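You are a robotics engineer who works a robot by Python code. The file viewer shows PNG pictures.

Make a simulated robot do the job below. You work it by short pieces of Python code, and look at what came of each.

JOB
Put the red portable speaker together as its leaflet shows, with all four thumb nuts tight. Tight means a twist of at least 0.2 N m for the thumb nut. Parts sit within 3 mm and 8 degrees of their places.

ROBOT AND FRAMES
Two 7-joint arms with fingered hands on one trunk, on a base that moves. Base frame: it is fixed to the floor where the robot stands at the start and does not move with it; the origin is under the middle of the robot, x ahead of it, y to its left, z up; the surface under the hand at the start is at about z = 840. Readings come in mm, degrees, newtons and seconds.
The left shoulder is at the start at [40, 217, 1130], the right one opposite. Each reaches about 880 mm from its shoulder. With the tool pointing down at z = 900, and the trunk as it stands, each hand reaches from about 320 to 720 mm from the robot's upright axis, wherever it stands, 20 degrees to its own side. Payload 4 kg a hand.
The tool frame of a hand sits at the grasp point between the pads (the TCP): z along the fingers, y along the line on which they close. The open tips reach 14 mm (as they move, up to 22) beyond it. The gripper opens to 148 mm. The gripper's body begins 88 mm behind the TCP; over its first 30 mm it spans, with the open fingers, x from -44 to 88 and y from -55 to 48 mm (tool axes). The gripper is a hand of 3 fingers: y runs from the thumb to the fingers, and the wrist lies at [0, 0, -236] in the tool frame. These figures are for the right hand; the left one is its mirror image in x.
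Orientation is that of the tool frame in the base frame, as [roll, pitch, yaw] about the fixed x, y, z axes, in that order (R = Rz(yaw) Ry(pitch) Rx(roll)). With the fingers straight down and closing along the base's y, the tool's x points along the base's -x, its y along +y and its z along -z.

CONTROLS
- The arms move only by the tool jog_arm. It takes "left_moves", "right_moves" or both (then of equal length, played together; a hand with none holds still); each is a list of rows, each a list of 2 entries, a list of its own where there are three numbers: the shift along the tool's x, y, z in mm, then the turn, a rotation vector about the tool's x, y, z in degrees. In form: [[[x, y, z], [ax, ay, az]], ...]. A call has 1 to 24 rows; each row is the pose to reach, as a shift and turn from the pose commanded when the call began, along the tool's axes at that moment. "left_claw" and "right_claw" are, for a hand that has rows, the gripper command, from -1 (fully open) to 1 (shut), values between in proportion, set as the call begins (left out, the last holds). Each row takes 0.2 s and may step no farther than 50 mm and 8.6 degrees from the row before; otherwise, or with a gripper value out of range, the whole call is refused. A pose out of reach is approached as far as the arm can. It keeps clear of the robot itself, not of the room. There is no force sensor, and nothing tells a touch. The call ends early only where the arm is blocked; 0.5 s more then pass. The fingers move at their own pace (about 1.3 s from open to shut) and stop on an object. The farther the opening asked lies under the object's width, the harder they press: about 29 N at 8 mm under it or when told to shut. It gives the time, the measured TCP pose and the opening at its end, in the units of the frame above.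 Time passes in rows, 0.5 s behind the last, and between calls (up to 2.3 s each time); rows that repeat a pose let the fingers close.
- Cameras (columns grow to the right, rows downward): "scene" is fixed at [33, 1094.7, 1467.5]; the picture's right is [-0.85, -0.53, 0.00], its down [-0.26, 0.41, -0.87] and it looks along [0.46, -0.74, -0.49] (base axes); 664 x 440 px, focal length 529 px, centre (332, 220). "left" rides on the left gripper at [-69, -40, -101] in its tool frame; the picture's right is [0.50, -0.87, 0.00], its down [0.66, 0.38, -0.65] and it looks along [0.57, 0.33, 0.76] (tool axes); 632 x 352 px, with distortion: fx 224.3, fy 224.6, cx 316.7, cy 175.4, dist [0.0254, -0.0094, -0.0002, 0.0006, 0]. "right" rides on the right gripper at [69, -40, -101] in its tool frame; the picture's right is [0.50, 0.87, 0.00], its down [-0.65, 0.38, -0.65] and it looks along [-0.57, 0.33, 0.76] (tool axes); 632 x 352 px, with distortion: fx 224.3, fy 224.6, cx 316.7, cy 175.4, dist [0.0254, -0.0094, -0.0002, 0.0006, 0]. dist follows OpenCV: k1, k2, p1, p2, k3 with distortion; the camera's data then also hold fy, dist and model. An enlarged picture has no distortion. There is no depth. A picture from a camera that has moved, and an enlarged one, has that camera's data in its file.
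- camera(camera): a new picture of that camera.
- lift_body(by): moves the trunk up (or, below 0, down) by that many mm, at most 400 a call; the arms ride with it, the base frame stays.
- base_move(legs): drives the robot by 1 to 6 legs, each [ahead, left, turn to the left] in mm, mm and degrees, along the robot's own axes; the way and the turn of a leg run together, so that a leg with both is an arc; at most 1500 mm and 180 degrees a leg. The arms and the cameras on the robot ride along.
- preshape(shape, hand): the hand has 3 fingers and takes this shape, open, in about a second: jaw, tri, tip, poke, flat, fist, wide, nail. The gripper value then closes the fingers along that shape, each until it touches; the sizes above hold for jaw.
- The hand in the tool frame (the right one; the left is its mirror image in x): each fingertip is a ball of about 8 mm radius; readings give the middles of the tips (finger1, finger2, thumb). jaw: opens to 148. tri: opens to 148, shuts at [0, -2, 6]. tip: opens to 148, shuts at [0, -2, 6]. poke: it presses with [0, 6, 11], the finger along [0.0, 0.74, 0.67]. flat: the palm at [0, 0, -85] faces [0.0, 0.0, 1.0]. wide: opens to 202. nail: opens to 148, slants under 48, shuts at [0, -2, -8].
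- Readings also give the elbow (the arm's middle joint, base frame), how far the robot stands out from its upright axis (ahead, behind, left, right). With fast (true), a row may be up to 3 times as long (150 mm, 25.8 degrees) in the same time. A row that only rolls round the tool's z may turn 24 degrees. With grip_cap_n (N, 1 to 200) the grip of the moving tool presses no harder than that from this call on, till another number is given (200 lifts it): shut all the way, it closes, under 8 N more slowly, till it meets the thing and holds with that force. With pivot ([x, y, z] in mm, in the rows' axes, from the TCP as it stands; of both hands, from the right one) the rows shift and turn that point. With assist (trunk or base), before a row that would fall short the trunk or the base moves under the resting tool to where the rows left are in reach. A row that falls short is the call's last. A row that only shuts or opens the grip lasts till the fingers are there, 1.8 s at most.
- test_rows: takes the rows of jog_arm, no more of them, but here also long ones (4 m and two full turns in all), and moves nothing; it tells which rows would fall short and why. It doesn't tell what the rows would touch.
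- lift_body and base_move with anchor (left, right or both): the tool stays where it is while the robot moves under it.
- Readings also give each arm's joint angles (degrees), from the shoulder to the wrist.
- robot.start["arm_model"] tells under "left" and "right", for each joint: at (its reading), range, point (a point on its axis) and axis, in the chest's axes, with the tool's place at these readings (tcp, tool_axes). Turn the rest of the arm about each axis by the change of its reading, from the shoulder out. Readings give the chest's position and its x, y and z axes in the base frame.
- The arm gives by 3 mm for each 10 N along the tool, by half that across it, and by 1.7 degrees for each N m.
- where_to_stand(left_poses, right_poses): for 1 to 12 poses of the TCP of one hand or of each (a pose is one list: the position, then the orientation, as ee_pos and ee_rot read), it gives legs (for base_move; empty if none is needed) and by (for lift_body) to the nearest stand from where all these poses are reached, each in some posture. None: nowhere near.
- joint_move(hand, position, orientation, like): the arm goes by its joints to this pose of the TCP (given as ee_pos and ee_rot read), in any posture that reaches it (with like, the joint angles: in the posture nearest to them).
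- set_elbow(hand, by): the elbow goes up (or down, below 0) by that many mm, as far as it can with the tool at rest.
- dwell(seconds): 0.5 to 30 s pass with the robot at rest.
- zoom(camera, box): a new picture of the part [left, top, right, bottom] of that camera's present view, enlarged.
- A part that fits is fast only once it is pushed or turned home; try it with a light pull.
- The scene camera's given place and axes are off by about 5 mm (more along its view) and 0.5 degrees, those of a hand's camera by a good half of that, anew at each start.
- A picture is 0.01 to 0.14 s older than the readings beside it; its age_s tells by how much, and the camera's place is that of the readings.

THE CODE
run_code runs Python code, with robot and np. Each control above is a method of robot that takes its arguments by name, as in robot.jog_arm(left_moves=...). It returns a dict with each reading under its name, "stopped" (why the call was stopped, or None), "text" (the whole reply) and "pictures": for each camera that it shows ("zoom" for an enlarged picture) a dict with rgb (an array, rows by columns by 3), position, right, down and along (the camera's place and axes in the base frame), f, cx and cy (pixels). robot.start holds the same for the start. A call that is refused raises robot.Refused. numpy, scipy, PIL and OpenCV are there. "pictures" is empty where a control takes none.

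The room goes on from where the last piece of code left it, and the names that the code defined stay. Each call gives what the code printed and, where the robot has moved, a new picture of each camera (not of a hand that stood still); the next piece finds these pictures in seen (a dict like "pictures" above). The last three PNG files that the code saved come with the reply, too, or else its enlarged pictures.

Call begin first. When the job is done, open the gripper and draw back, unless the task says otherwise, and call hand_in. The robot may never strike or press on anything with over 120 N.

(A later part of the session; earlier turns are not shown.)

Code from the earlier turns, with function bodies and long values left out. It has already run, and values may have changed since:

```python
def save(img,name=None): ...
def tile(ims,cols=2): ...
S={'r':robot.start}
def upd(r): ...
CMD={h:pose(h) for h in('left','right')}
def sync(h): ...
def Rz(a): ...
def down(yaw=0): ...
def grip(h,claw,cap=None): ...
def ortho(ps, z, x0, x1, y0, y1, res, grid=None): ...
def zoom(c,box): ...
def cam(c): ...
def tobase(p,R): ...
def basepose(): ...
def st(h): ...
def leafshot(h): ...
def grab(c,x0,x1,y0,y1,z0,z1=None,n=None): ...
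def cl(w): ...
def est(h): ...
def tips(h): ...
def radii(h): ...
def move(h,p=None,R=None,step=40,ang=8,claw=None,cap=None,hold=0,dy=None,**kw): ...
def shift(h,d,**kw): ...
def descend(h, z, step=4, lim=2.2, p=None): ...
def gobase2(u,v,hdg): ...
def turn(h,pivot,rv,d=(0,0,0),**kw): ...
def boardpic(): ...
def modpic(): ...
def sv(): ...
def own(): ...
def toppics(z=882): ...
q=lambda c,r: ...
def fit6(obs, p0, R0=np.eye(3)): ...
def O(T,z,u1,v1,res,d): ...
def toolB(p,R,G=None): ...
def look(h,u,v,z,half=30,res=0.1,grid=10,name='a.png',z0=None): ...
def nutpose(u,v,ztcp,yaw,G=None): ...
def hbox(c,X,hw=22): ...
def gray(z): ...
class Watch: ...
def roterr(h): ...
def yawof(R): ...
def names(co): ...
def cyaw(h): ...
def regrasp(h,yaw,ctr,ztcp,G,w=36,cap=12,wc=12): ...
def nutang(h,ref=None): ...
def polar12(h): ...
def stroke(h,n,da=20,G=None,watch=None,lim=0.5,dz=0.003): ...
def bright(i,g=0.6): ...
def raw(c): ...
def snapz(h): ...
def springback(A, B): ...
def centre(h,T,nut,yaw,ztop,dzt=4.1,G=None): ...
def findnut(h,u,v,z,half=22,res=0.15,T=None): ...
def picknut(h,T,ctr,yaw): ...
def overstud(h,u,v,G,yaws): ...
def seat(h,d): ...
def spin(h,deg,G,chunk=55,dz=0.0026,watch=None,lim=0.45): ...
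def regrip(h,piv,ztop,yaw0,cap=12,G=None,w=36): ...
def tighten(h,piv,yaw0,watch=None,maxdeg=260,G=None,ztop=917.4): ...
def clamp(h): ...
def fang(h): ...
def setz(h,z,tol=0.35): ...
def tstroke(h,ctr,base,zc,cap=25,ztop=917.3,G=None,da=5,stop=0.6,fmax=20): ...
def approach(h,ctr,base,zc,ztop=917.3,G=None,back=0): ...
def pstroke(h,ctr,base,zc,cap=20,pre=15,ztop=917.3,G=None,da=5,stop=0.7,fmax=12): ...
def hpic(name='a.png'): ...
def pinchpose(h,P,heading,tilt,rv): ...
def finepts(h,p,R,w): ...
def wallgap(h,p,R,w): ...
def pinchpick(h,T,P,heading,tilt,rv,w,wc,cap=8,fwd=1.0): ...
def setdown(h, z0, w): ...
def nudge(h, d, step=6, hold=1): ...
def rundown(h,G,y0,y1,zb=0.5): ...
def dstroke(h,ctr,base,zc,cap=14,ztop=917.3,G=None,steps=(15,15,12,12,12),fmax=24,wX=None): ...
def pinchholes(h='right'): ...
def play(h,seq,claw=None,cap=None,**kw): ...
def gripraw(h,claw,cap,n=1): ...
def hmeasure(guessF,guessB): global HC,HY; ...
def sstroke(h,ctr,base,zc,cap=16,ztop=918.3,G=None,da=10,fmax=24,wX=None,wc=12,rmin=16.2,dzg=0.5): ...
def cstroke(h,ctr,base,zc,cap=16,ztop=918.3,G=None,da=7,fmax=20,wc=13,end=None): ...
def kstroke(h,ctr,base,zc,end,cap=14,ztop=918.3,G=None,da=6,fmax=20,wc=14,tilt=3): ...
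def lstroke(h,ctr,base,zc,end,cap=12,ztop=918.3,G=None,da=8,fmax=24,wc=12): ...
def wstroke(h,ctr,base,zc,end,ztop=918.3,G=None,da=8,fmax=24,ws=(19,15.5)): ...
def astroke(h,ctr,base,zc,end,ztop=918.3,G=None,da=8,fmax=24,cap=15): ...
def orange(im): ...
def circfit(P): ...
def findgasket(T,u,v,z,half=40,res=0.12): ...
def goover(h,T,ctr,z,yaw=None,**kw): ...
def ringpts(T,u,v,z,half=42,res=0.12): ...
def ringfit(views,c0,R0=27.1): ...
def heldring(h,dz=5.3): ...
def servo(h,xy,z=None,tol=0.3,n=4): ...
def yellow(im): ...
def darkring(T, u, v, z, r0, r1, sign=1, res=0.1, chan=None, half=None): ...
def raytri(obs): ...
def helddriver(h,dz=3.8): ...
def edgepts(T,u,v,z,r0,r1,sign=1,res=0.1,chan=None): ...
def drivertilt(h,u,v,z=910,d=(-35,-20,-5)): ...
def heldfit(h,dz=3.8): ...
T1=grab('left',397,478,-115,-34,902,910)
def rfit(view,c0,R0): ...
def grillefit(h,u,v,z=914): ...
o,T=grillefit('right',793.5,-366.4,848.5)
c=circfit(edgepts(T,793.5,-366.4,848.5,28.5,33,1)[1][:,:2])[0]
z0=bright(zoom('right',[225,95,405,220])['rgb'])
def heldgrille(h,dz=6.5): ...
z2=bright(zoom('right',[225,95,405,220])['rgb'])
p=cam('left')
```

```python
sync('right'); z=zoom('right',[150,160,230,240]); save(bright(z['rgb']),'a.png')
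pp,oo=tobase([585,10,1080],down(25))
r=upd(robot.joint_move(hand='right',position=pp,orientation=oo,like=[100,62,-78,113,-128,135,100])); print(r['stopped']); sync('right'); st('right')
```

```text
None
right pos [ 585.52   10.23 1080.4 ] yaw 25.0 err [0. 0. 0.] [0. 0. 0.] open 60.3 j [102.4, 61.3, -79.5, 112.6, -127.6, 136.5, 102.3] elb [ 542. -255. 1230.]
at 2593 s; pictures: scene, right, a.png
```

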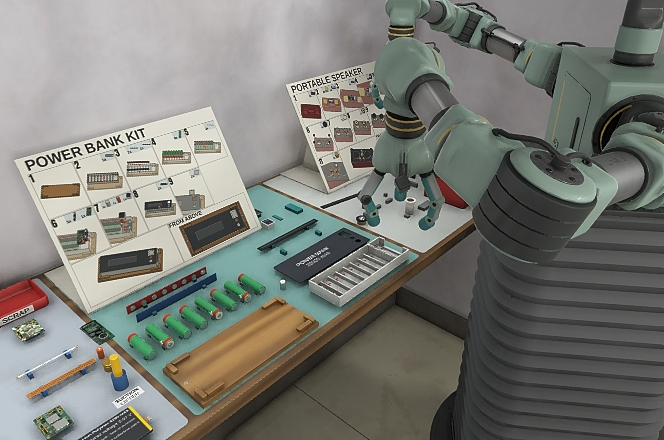

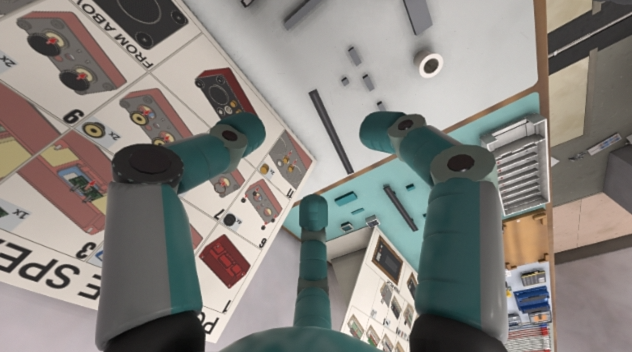

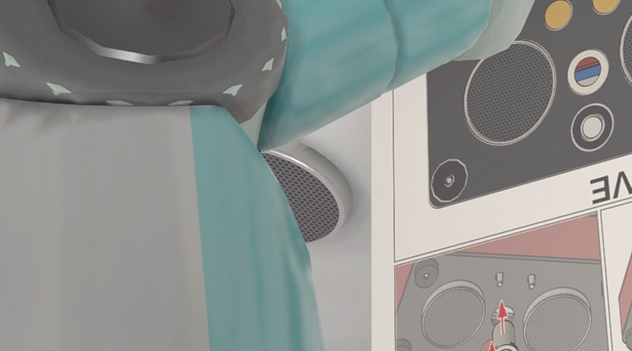

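```python
move('right',[705,-100,1050],down(15),step=35,claw=cl(75),cap=5)
move('right',[725,-280,1050],down(0),step=30)
move('right',[750,-362,1000],step=25,hold=1); sync('right'); st('right')
Ta=grab('right',620,870,-470,-280,840,850,n=160)
save(bright(ortho(Ta,848,620,880,-490,-250,0.33,grid=20)),'a.png')
```

```text
right pos [ 748.99 -362.85  997.7 ] yaw 0.2 err [0. 0. 0.] [0. 0. 0.] open 74.7 j [101.5, 84.0, -91.1, 57.6, -137.6, 123.9, 54.9] elb [ 469. -372. 1193.]
at 2601 s; pictures: scene, right, a.png
```

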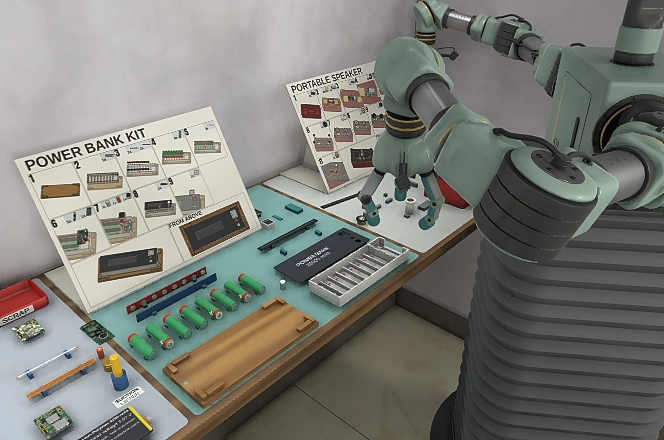

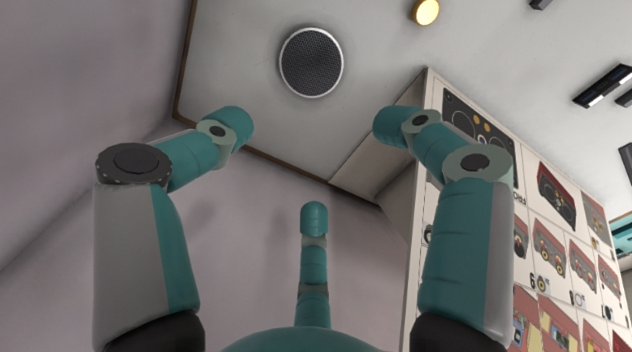

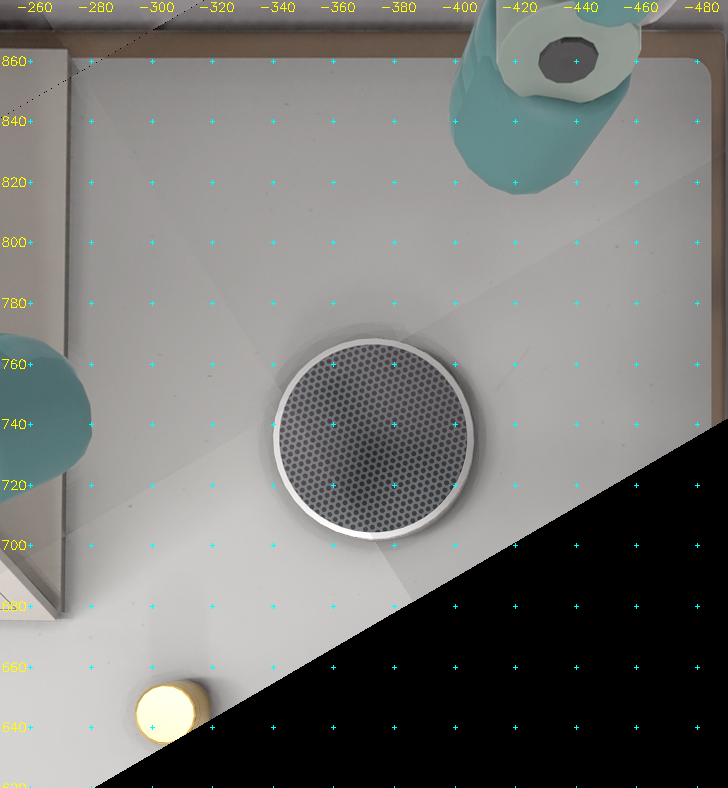

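```python
def anchorbase(u,v,hd,h='right'):
    u0,v0,h0=basepose(); d=Rz(h0).T@np.array([u-u0,v-v0,0]); legs=[]
    if np.hypot(d[0],d[1])>2: legs.append([float(d[0]),float(d[1]),0])
    if abs(hd-h0)>0.5: legs.append([0,0,float(hd-h0)])
    r=upd(robot.base_move(legs=legs,anchor=h)); print(r['stopped'],np.round(basepose(),1))
    for k in ('left','right'): CMD[k]=est(k); st(k)
move('right',[735.5,-373,900],step=25,hold=1); st('right')
anchorbase(51,103,27)
```

```text
right pos [ 737.04 -373.39  902.  ] yaw 0.1 err [ 1.54 -0.39  2.  ] [-0.1 -0.  -0.1] open 74.7 j [85.0, 87.1, -93.4, 61.3, -116.7, 99.6, 68.1] elb [ 459. -387. 1174.]
None [ 53.4 101.5  27. ]
left pos [ 316.61  471.64 1061.3 ] yaw 146.2 err [-0.09  0.54 -0.22] [ 0.    0.09 -0.08] open 72.2 j [100.1, 53.7, -79.9, 120.5, -109.5, 114.4, 61.4] elb [  74.  666. 1230.]
right pos [ 736.08 -373.15  902.2 ] yaw -0.2 err [-0.55 -0.   -0.23] [-0.05 -0.02 -0.02] open 74.7 j [84.6, 73.0, -92.0, 40.6, -117.1, 101.9, 52.9] elb [ 462. -315. 1168.]
at 2608 s; pictures: scene, right, left
```

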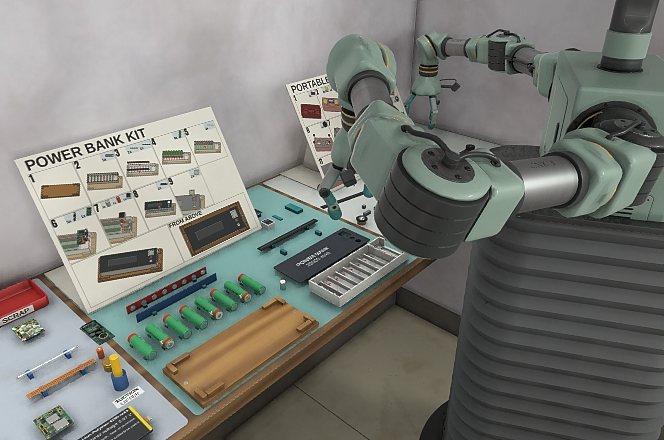

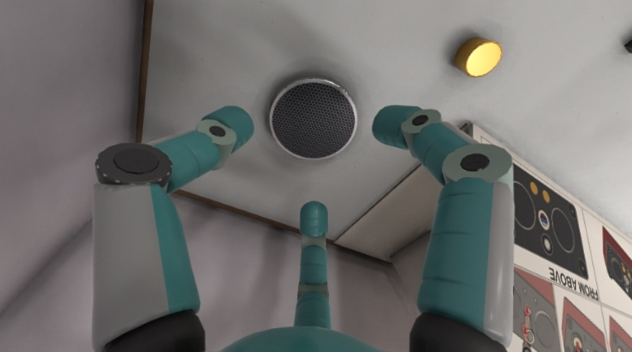

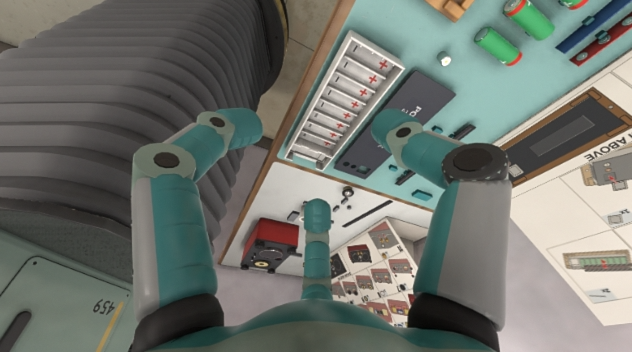

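```python
def pickgrille(h,u,v,cap=2.5,wc=55):
    o,T=grillefit(h,u,v,848.5); c=circfit(edgepts(T,o[0][0],o[0][1],848.5,28.5,33,1)[1][:,:2])[0]; print(o,c)
    servo(h,c,863,n=3)
    descend(h,CMD[h][0][2]-(est(h)[0][2]-851.5),step=2,lim=2.0)
    grip(h,cl(wc),cap=cap); move(h,hold=3)
    print(est(h)[0].round(1), tips(h)[:,2].round(1), radii(h),S['r'][h+'_opening'])
    shift(h,[0,0,12],step=3,hold=1)
    print(heldgrille(h), radii(h))
pickgrille('right',735.5,-373)
move('right',[690,-372,866],step=10,hold=1); print(heldgrille('right'),radii('right')); st('right')
move('right',[650,-368,866],step=10,hold=1); print(heldgrille('right'),radii('right')); st('right')
```

```text
(array([ 735.95, -373.03,  848.66]), array([-0.1, -0.2]), np.float64(0.03)) [ 736.05 -372.99]
contact [(861.7, 0.4), (859.8, 0.5), (857.9, 0.6), (856.1, 0.7), (854.2, 1.5), (852.3, 4.0)] [1.04 0.68 4.  ] [ 0.25 -0.24  0.06]
[ 736.6 -371.4  855.5] [849.3 849.3 848.7] [37.6 41.4 37.2] 61.3
((array([ 737.97, -371.08,  857.76]), array([-0.5,  1.3]), np.float64(0.52)), array([ 1.51,  2.66, -6.39])) [38.9 41.4 37.2]
((array([ 689.48, -368.56,  859.51]), array([-0.6,  1.3]), np.float64(0.4)), array([ 1.49,  2.62, -6.41])) [38.9 41.4 37.2]
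right pos [ 688.29 -371.63  865.7 ] yaw -0.1 err [-1.71  0.37 -0.3 ] [0.05 0.18 0.08] open 60.9 j [75.3, 83.2, -89.0, 61.1, -112.3, 92.6, 66.8] elb [ 411. -362. 1164.]
((array([ 650.41, -364.1 ,  859.58]), array([-0.6,  1.4]), np.float64(0.24)), array([ 1.51,  2.61, -6.41])) [38.9 41.4 37.2]
right pos [ 648.42 -366.67  866.6 ] yaw -0.1 err [-1.58  1.33  0.6 ] [0.05 0.18 0.08] open 60.8 j [73.5, 90.4, -89.0, 74.6, -112.0, 89.8, 74.3] elb [ 376. -389. 1174.]
at 2620 s; pictures: scene, right, 6911_zoom.png, 6912_zoom.png, 6913_zoom.png
```

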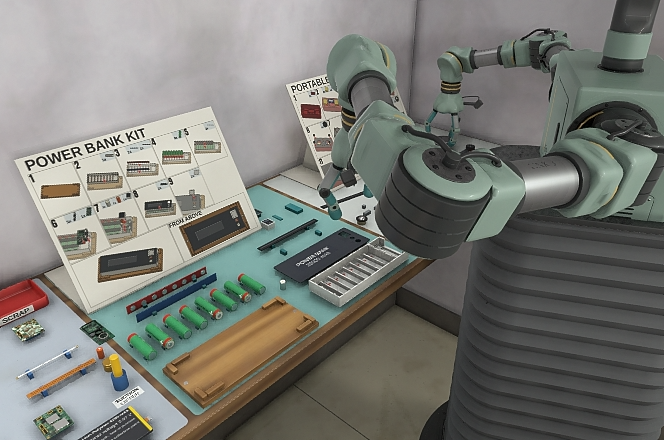

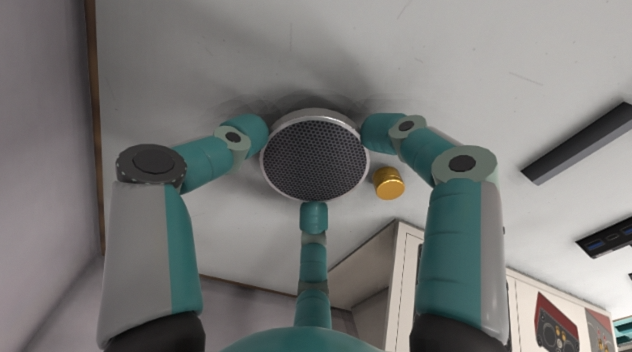

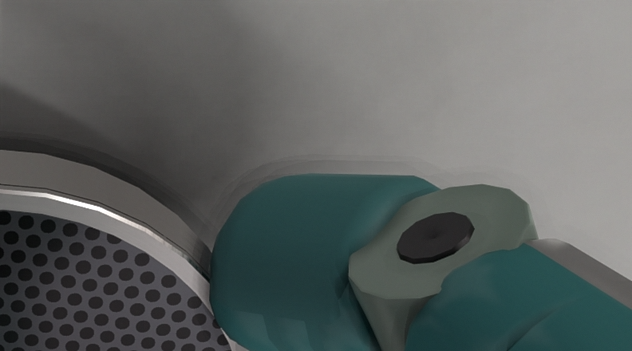

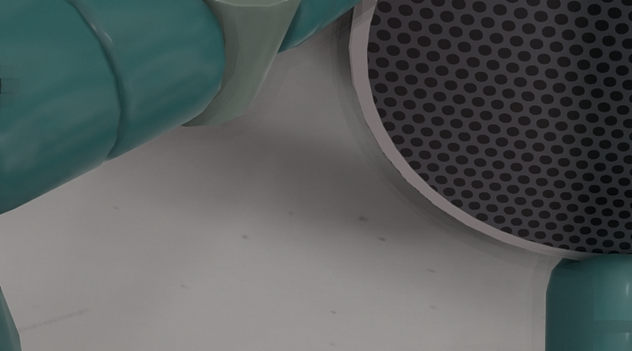

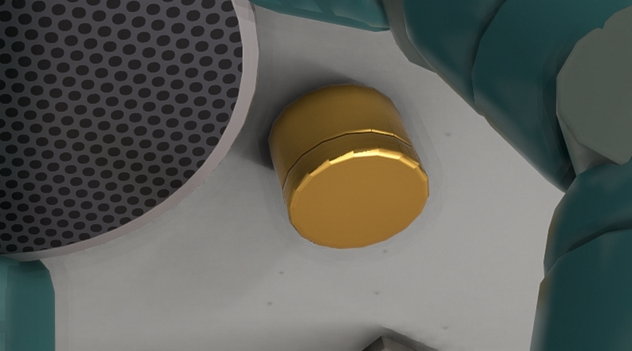

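```python
shift('right',[0,0,4]); anchorbase(46,163,8); print(heldgrille('right'))
move('right',[575,-345,872],step=12,hold=1); st('right'); print(heldgrille('right'))
move('right',[560,-325,945],step=12,hold=1); st('right'); o,d=heldgrille('right'); print(o,d)
assert d[2]>-7.2 and o[2]<2
move('right',[458,-174,955],down(3),step=15,hold=1); sync('right'); move('right',hold=1); st('right')
o,d=heldgrille('right'); print(o,d)
T1=grab('right',400,480,-225,-145,902,910)
print(rfit(edgepts(T1,440,-184.3,910.3,18,24,-1),[440,-184.3,910.3],21.0))
save(bright(ortho(T1,908.5,390,490,-234,-134,0.12,grid=10)),'a.png')
```

```text
None [ 46.6 163.9   7.8]
left pos [ 415.64  427.16 1060.9 ] yaw 127.4 err [ 0.32  0.24 -0.35] [0.04 0.04 0.01] open 72.2 j [100.1, 53.7, -79.8, 120.7, -109.5, 114.3, 61.6] elb [ 251.  690. 1228.]
right pos [ 648.02 -367.86  869.3 ] yaw -0.4 err [-1.01 -0.4  -0.01] [ 0.01 -0.    0.01] open 60.1 j [81.5, 56.4, -90.3, 40.8, -117.7, 98.5, 52.5] elb [ 378. -300. 1149.]
((array([ 650.3 , -365.08,  862.46]), array([-0.5,  0.2]), np.float64(0.03)), array([ 1.26,  2.38, -6.85]))
right pos [ 575.27 -345.15  872.4 ] yaw -0.5 err [ 0.27 -0.15  0.4 ] [ 0.01 -0.   -0.09] open 60.3 j [79.5, 72.4, -88.8, 74.4, -120.2, 97.2, 71.0] elb [ 301. -363. 1156.]
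((array([ 577.02, -342.55,  865.84]), array([-1.2, -0.4]), np.float64(0.03)), array([ 1.75,  2.72, -6.86]))
right pos [ 560.59 -325.8   944.6 ] yaw -0.4 err [ 0.59 -0.8  -0.4 ] [ 0.01 -0.    0.01] open 59.5 j [88.9, 75.7, -88.2, 83.7, -126.3, 110.9, 70.5] elb [ 282. -375. 1178.]
(array([ 563.01, -323.26,  937.15]), array([-1.2,  0.5]), np.float64(0.03)) [ 1.74  2.57 -7.3 ]
Traceback (most recent call last):
  File "code287", line 4, in <module>
    assert d[2]>-7.2 and o[2]<2
           ^^^^^^^^^^^^^^^^^^^^
AssertionError
at 2630 s; pictures: scene, right, left, 6937_zoom.png, 6938_zoom.png, 6939_zoom.png
```

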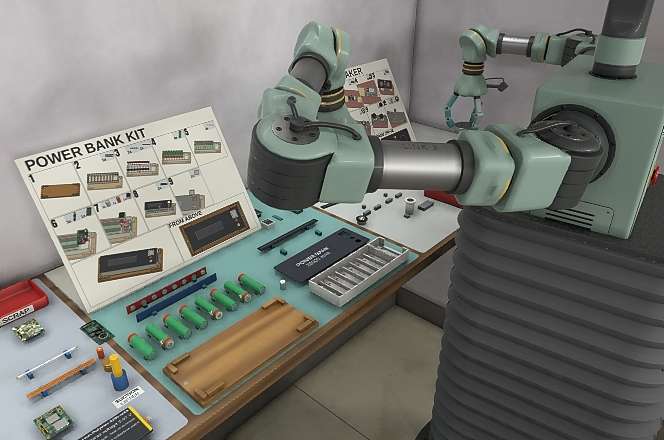

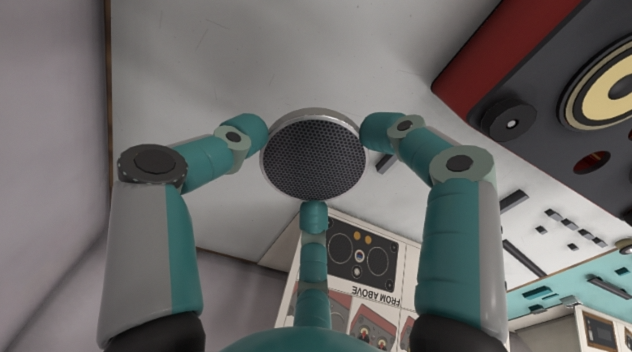

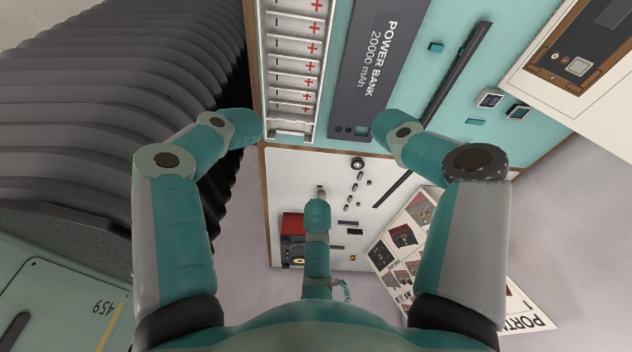

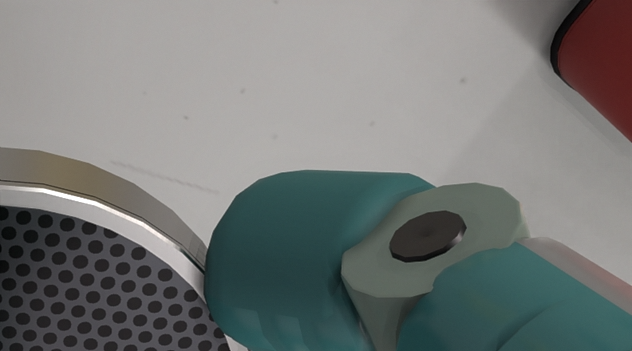

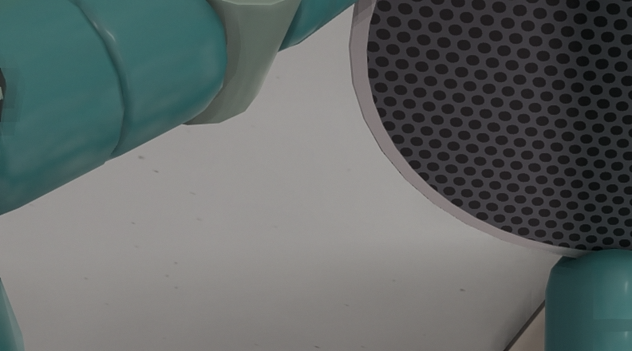

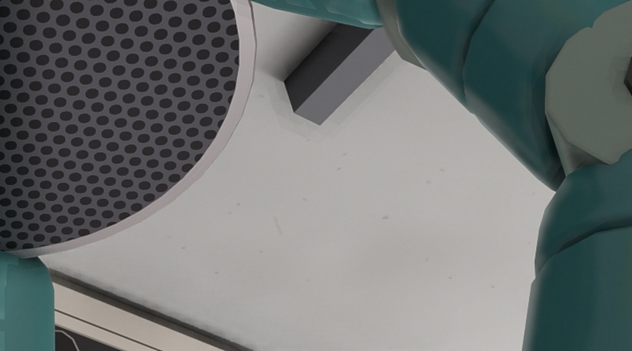

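```python
move('right',[545,-328,880],step=15); move('right',[520,-330,866],step=12,hold=1); st('right')
print(heldgrille('right'))
descend('right',CMD['right'][0][2]-(est('right')[0][2]-856.5),step=3,lim=2.5)
grip('right',cl(75),cap=4); shift('right',[0,0,12],step=6,hold=2)
pickgrille('right',521.5,-327.5,cap=2.0,wc=55)
move('right',[510,-322,942],step=15)
move('right',[456,-175,945],down(3),step=20,hold=1); sync('right')
o,d=heldgrille('right'); print(o,d)
T1=grab('right',400,480,-225,-145,902,910)
print(rfit(edgepts(T1,440,-184.3,910.3,18,24,-1),[440,-184.3,910.3],21.0))
save(bright(ortho(T1,908.5,390,490,-234,-134,0.12,grid=10)),'a.png')
```

```text
right pos [ 520.88 -329.76  867.2 ] yaw -0.4 err [0.88 0.24 1.2 ] [ 0.   -0.1   0.01] open 59.5 j [75.9, 80.7, -87.6, 90.9, -120.8, 94.4, 80.4] elb [ 249. -387. 1165.]
((array([ 522.68, -327.43,  859.16]), array([-1.3,  0.5]), np.float64(0.02)), array([ 1.75,  2.57, -7.42]))
descended [(863.5, -0.5), (861.0, 0.9), (858.4, -0.2), (855.9, -0.8)]
(array([ 521.95, -327.79,  848.57]), array([-0. , -0.1]), np.float64(0.04)) [ 522.01 -327.77]
contact [(861.0, -0.5), (859.1, 0.4), (857.1, -0.4), (855.1, 0.7), (853.1, 2.1)] [-0.69 -0.12  2.11] [ 0.01 -0.03  0.05]
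[ 522.  -327.   854.5] [848.  849.  848.6] [39.2 39.5 39.5] 62.7
((array([ 520.82, -326.12,  857.76]), array([-0.9,  0.4]), np.float64(0.02)), array([-1.05,  0.95, -6.65])) [40.5 37.7 39.5]
(array([ 455.38, -173.9 ,  938.9 ]), array([-0.1, -0.2]), np.float64(0.02)) [-0.88  0.64 -6.49]
(array([ 439.88, -182.98,  911.21]), array([ 1.8, -1.1]), np.float64(2.22))
at 2652 s; pictures: scene, right, a.png
```

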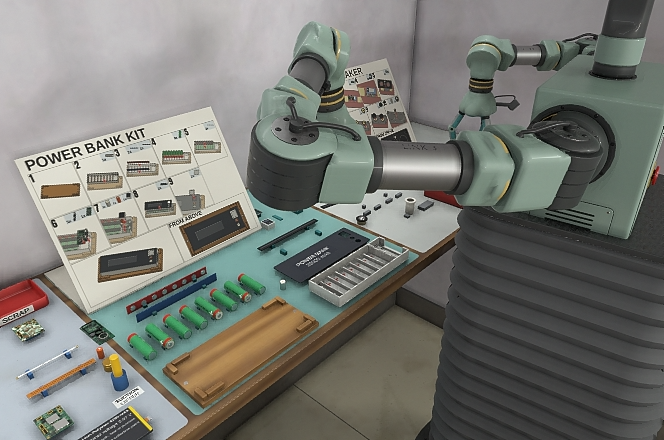

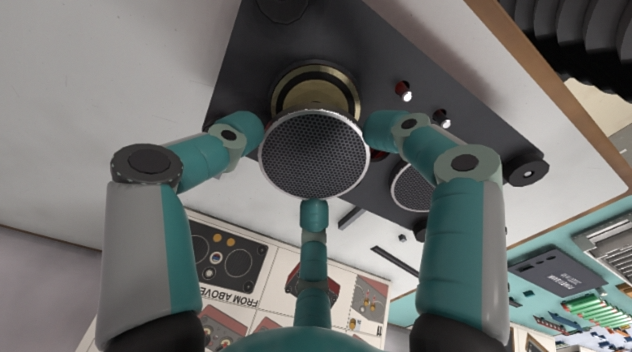

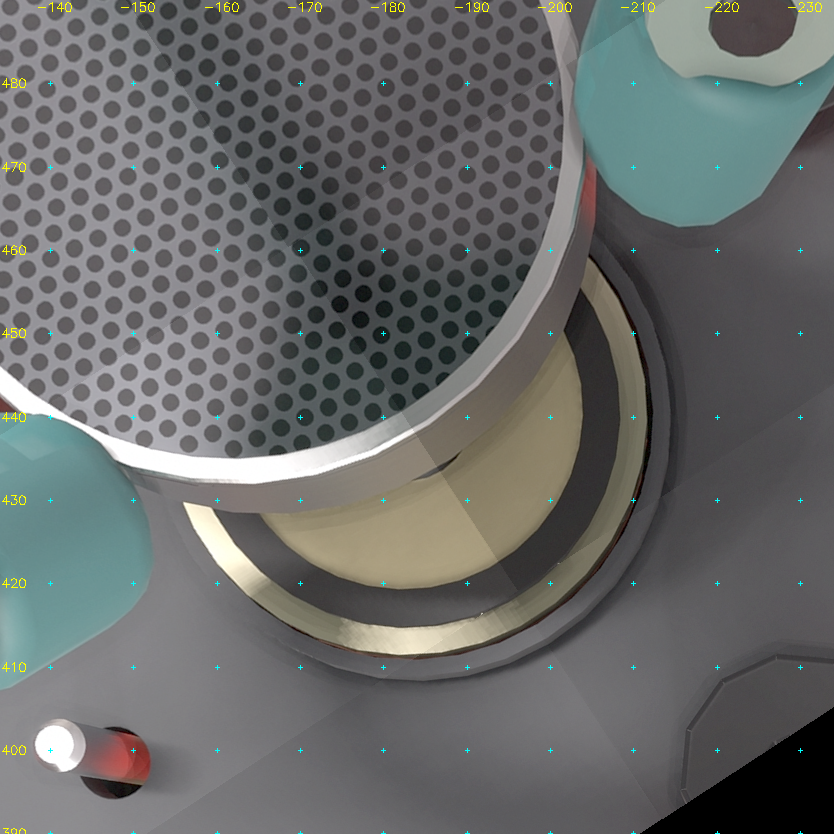

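```python
tg=np.array([440.1,-183.1])-d[:2]
move('right',np.r_[tg,936],down(4),step=12)
print(servo('right',tg,929,n=4))
ok=descend('right',CMD['right'][0][2]-10,step=2,lim=2.0)
print(est('right')[0].round(1),radii('right'),heldgrille('right'))
shift('right',[0,0,2]); grip('right',cl(72),cap=4); shift('right',[0,0,22],step=10,hold=1)
o,T=grillefit('right',440,-183.2); print(o)
save(bright(ortho(T,914,395,485,-228,-138,0.12,grid=10)),'a.png')
```

```text
[ 440.75 -183.22  927.96]
contact [(928.3, 1.9), (926.3, 2.6)] [0.1  0.64 2.59] [ 0.01 -0.49  0.01]
[ 440.8 -182.6  926.6] [39.9 37.7 39.5] ((array([ 440.03, -181.96,  920.04]), array([-0.1, -0.8]), np.float64(0.02)), array([-0.81,  0.62, -6.51]))
(array([ 439.43, -183.04,  915.41]), array([-0.1,  0.1]), np.float64(0.03))
at 2658 s; pictures: scene, right, a.png
```

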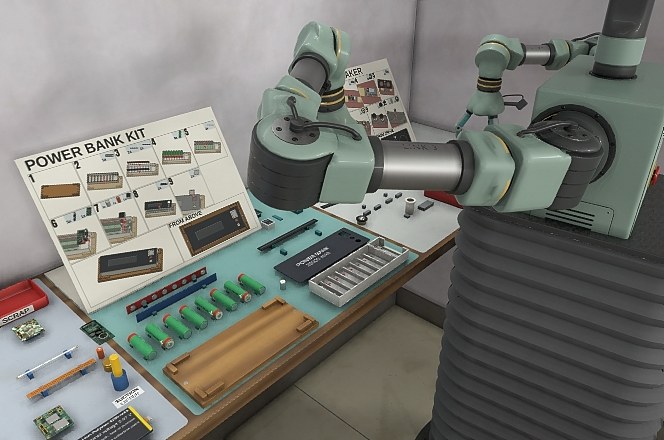

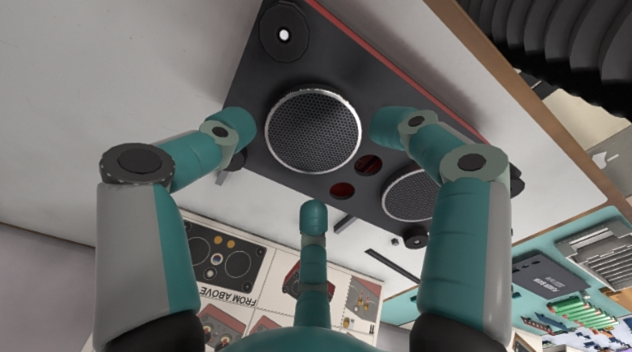

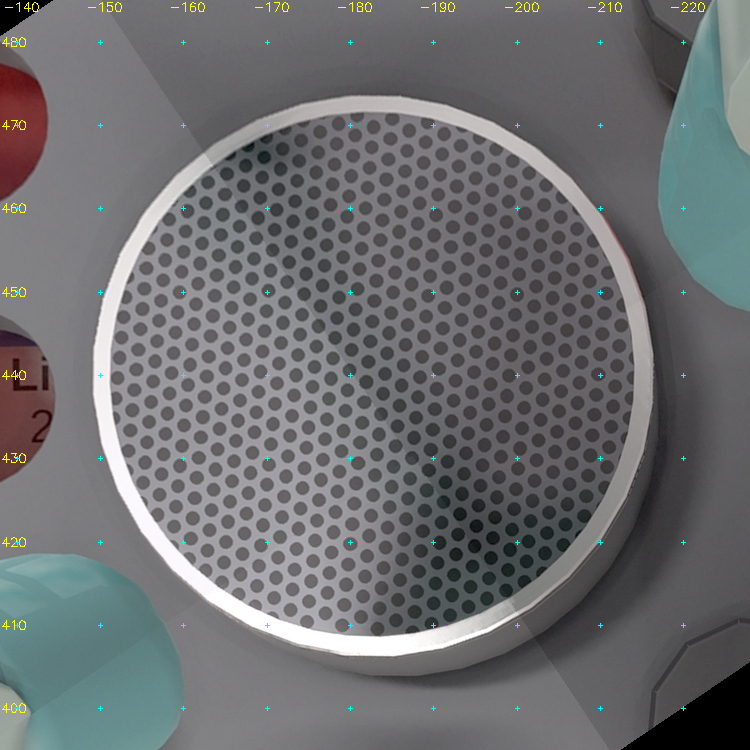

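```python
grip('right',cl(30),cap=8)
print(servo('right',[439.6,-183.1],935,n=2))
ok=descend('right',CMD['right'][0][2]-12,step=2.5,lim=5)
print(est('right')[0].round(1),radii('right'))
shift('right',[0,0,30],step=12,claw=cl(72),hold=3)
o,T=grillefit('right',440,-183.2); print(o)
move('right',[470,-130,990],down(-10),step=25,hold=1); st('right')
print(grillefit('right',440,-183.2)[0],grillefit('right',437.5,-73)[0])
save(bright(cam('right')['rgb']),'a.png')
```

```text
[ 440.64 -182.69  933.98]
WARN err [ 0.99 -1.78  6.44]
contact [(932.7, -0.2), (930.3, 1.8), (927.9, 4.8), (925.5, 7.1)] [ 1.08 -1.14  7.13] [-0.21 -0.57 -0.03]
[ 441.7 -183.8  931.5] [23.2 22.7 23. ]
(array([ 440.42, -183.82,  915.29]), array([-0.,  0.]), np.float64(0.03))
right pos [ 468.95 -130.86  990.3 ] yaw -10.2 err [-1.05 -0.86  0.3 ] [ 0.06 -0.21 -0.2 ] open 72.6 j [84.3, 70.6, -73.3, 124.4, -129.1, 124.7, 118.5] elb [ 311. -356. 1176.]
(array([ 440.04, -183.64,  915.13]), array([0.1, 0. ]), np.float64(0.02)) (array([437.26, -72.82, 915.24]), array([ 0.1, -0.3]), np.float64(1.09))
at 2667 s; pictures: scene, right, a.png
```

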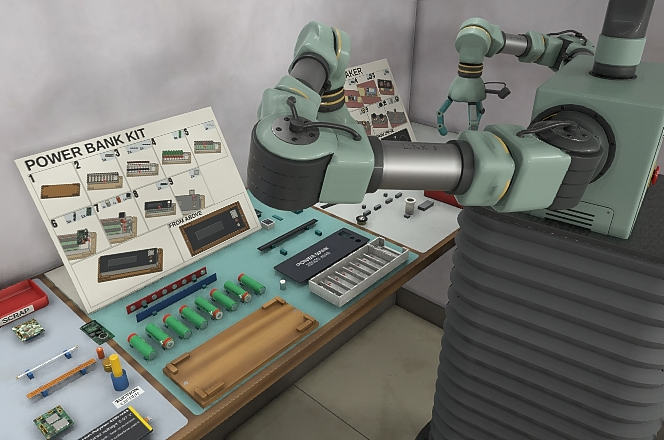

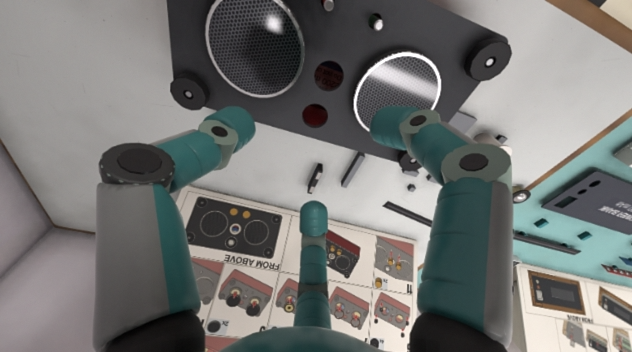

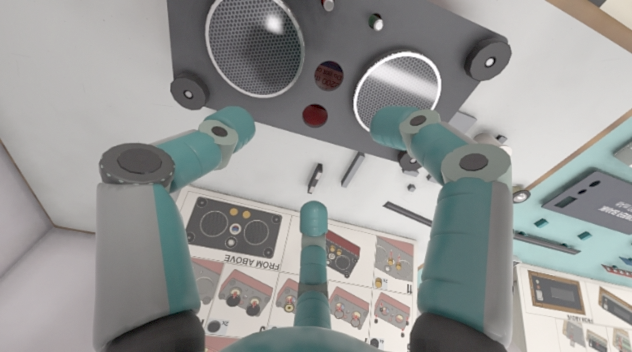

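```python
T1=grab('right',395,495,-160,-95,902,908)
save(bright(ortho(T1,905.3,385,505,-188,-68,0.14,grid=10)),'a.png')
move('right',[590,-150,1000],down(-25),step=30,hold=1); st('right')
L=leafshot('right'); im=bright(L['img']); print(im.shape)
save(im[im.shape[0]//3:,:],'b.png')
```

```text
right pos [ 590.95 -151.28  999.4 ] yaw -25.1 err [ 0.95 -1.28 -0.6 ] [ 0.18 -0.08 -0.1 ] open 72.6 j [88.1, 59.8, -76.6, 94.8, -134.9, 126.6, 113.1] elb [ 366. -315. 1181.]
(775, 1150, 3)
at 2669 s; pictures: scene, right, a.png, b.png
```

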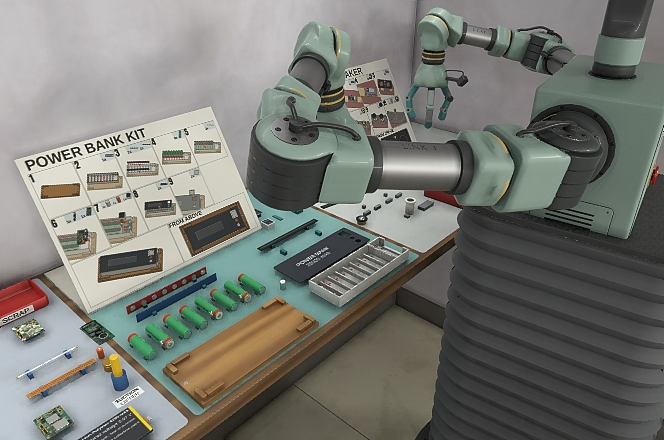

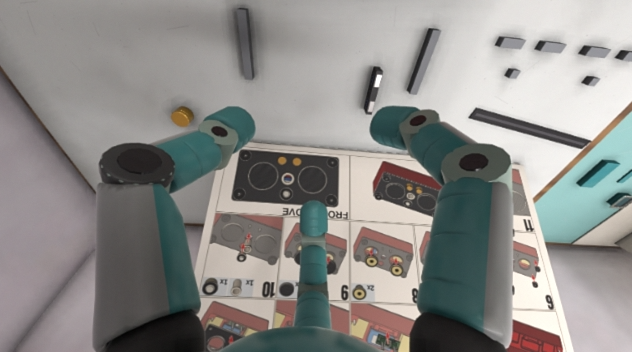

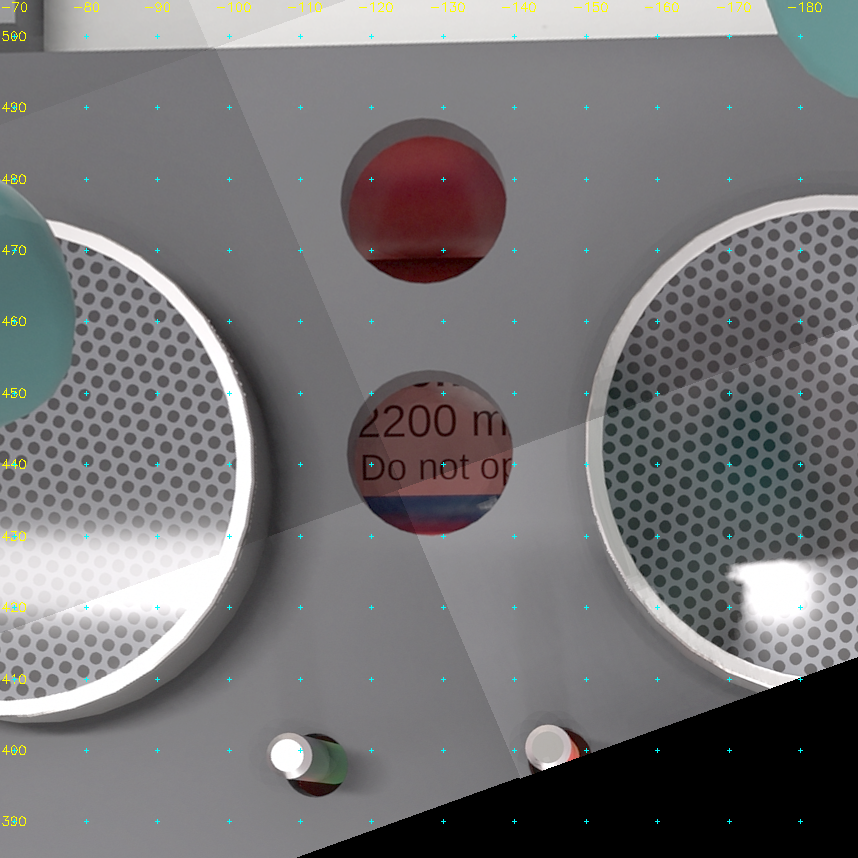

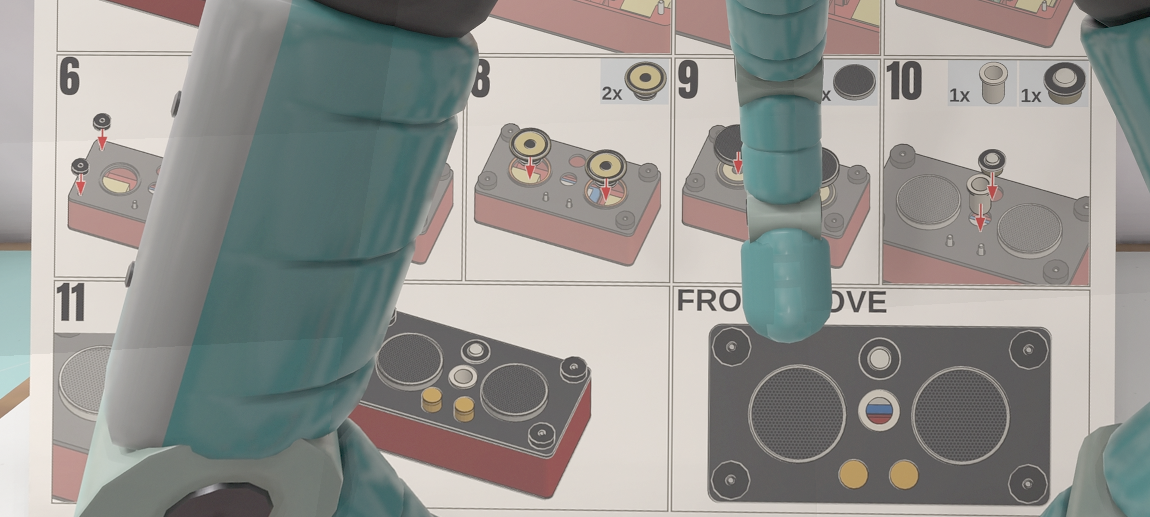

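```python
move('right',[520,-30,1000],down(20),step=35)
gobase2(39,189,0)
move('right',[470,75,960],down(30),step=30,claw=cl(42),cap=5,hold=1); st('right')
Ta=grab('right',440,495,65,120,839,880)
oa=edgepts(Ta,466.8,92.6,876.3,7.5,12,1); print(circfit(oa[1][:,:2])[:2])
a=bright(ortho(Ta,876.3,432,502,58,128,0.12,grid=10))
move('right',[467,92.6,905],step=20,hold=1)
Tb=grab('right',440,495,65,120,839,880)
ob=edgepts(Tb,466.8,92.6,876.3,7.5,12,1); print(circfit(ob[1][:,:2])[:2])
b=bright(ortho(Tb,876.3,432,502,58,128,0.12,grid=10))
save(tile([a,b],2),'a.png')
```

```text
base [ 36.1 185.6  -0.1]
left pos [ 440.84  397.69 1060.  ] yaw 119.5 err [-0.5  -0.25 -0.26] [ 0.08  0.03 -0.02] open 72.2 j [100.0, 53.6, -79.8, 120.8, -109.5, 114.2, 61.8] elb [ 314.  678. 1230.]
right pos [481.64 -70.94 999.4 ] yaw 12.2 err [ 0.16 -0.35  0.32] [-0.02  0.03  0.04] open 72.6 j [89.3, 52.3, -78.0, 115.4, -129.6, 124.8, 97.7] elb [ 325. -301. 1183.]
right pos [470.7   75.18 960.2 ] yaw 30.1 err [0.7  0.18 0.2 ] [-0.05  0.09  0.1 ] open 40.5 j [85.4, 31.5, -80.4, 115.7, -132.5, 121.7, 102.0] elb [ 407. -194. 1160.]
(array([467.29,  92.33]), np.float64(8.966439329252923))
(array([466.61,  92.29]), np.float64(8.926154772844491))
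at 2679 s; pictures: scene, right, left, a.png
```

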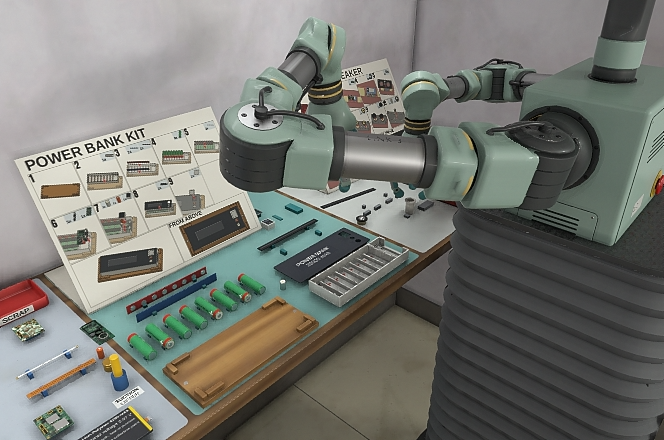

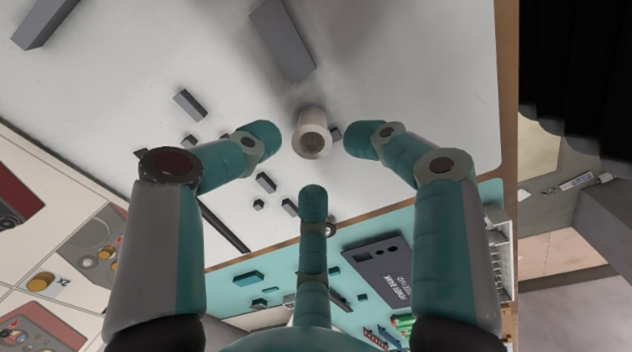

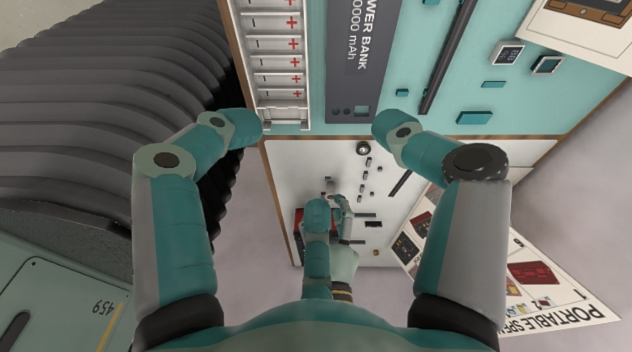

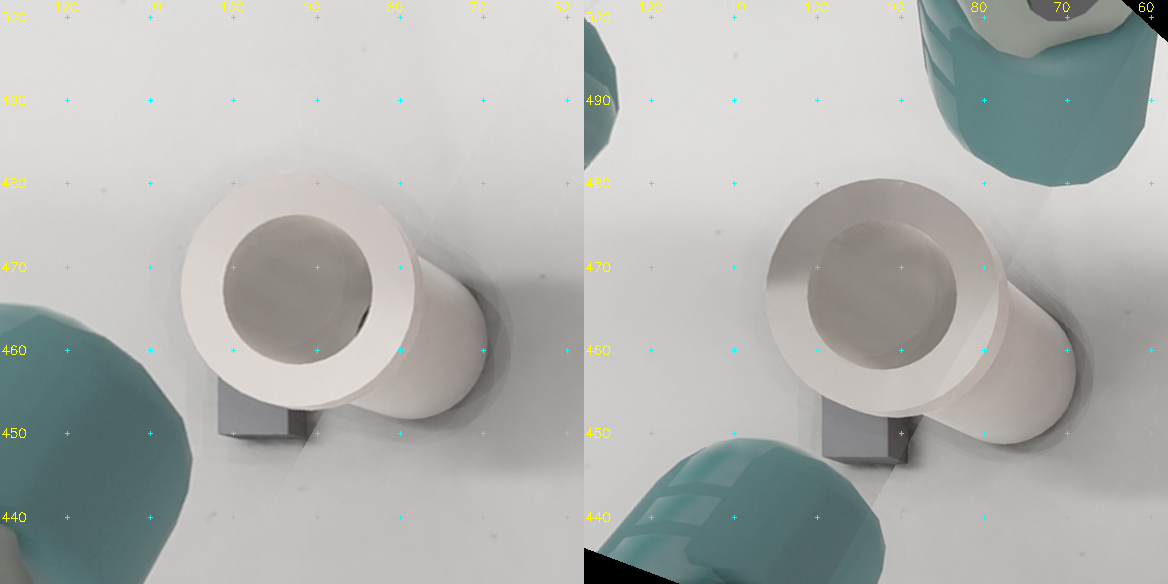

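```python
print(rfit(oa,[466.8,92.3,876.3],9.0),rfit(ob,[466.8,92.3,876.3],9.0),raytri([(oa[0],np.r_[circfit(oa[1][:,:2])[0],876.3]),(ob[0],np.r_[circfit(ob[1][:,:2])[0],876.3])]))
print(servo('right',[467.0,92.0],880.2,n=4))
def heldtube(h,dz=4.2,R0=9.0):
    p,R=est(h); c=p+R@[0,0,dz]; T=grab(h,c[0]-14,c[0]+14,c[1]-14,c[1]+14,c[2]-2,c[2]+2)
    e=edgepts(T,c[0],c[1],c[2],7,12,1); o=rfit(e,c,R0); return o,(o[0]-T[0]['tool'][0]).round(2)
print(heldtube('right'))
z0=bright(zoom('right',[262,115,368,195])['rgb'])
grip('right',cl(18),cap=3); move('right',hold=3)
print(est('right')[0].round(1), radii('right'),S['r']['right_opening'])
shift('right',[0,0,12],step=4,hold=1)
print(heldtube('right'),radii('right'))
z1=bright(zoom('right',[262,115,368,195])['rgb'])
save(tile([z0,z1],2),'a.png')
```

```text
(array([467.48,  92.73, 875.45]), array([ 0.2, -0.1]), np.float64(0.03)) (array([467.62,  94.03, 873.07]), array([ 2.3, -0.3]), np.float64(0.61)) [468.23  94.62 871.71]
[467.08  92.21 880.06]
((array([467.02,  93.51, 874.25]), array([ 1.5, -0.4]), np.float64(0.37)), array([-0.06,  1.3 , -5.81]))
[467.2  92.1 880.1] [20.1 19.8 18.9] 25.0
((array([467.76,  93.72, 886.42]), array([ 1.3, -0.2]), np.float64(0.28)), array([-0.48,  1.26, -5.53])) [20.1 19.8 18.9]
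at 2684 s; pictures: scene, right, a.png
```

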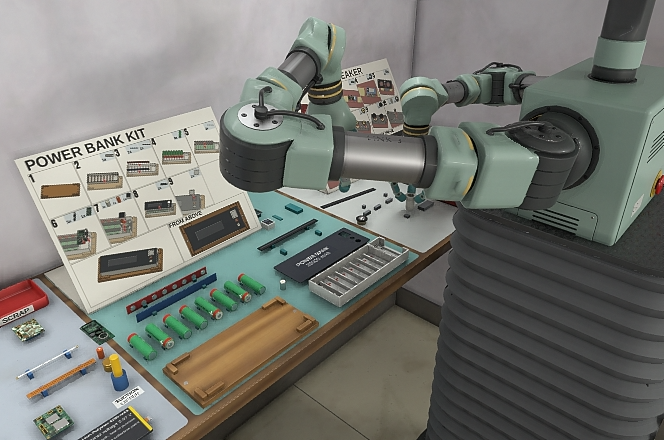

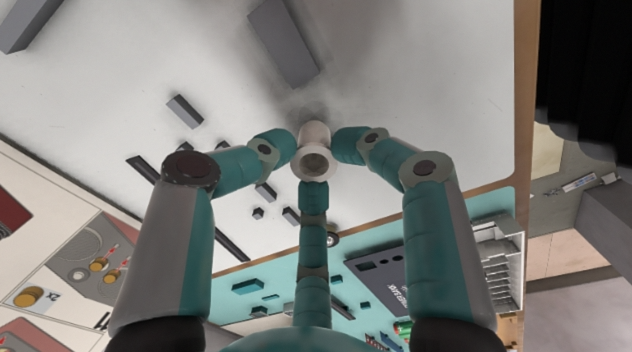

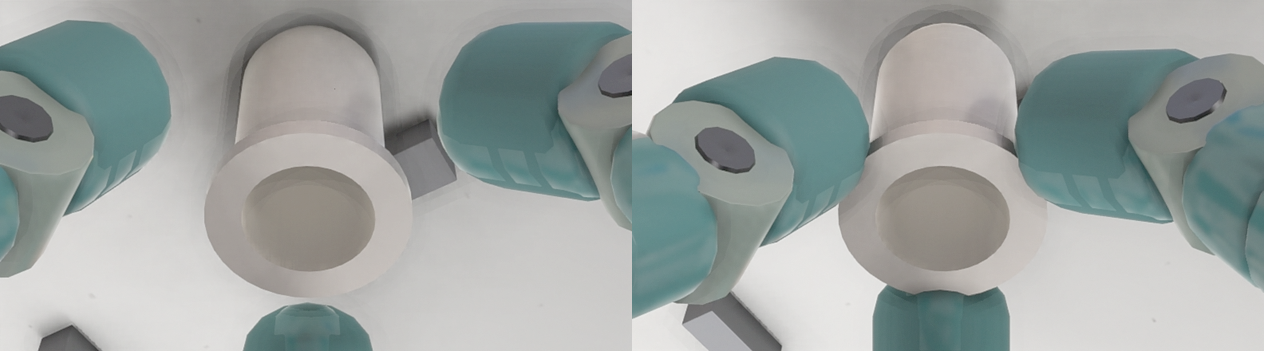

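```python
move('right',[467,85,972],step=15)
move('right',[449,-115,968],down(31.4),step=20,hold=1); sync('right'); move('right',hold=1); st('right')
def tubeoff(h,dz=3.8):
    p,R=est(h); c=p+R@[0,0,dz]; T=grab(h,c[0]-14,c[0]+14,c[1]-14,c[1]+14,c[2]-2,c[2]+2)
    e=edgepts(T,c[0],c[1],c[2],7,12,1); o=circfit(e[1][:,:2]); return (o[0]-T[0]['tool'][0][:2]).round(2),round(2*o[1],2)
d,dia=tubeoff('right'); print(d,dia,heldtube('right'))
T1=grab('right',420,495,-150,-105,902,908)
save(bright(ortho(T1,905.3,415,500,-168,-88,0.1,grid=10)),'a.png')
```

```text
right pos [ 447.45 -114.34  969.1 ] yaw 31.2 err [-0.03  0.2   0.1 ] [ 0. -0. -0.] open 25.0 j [87.6, 61.8, -81.7, 121.4, -127.5, 117.9, 79.0] elb [ 278. -335. 1178.]
[-1.07  0.05] 17.93 ((array([ 446.65, -113.24,  964.61]), array([-0. ,  0.5]), np.float64(0.03)), array([-1.01,  0.14, -3.95]))
at 2689 s; pictures: scene, right, a.png
```

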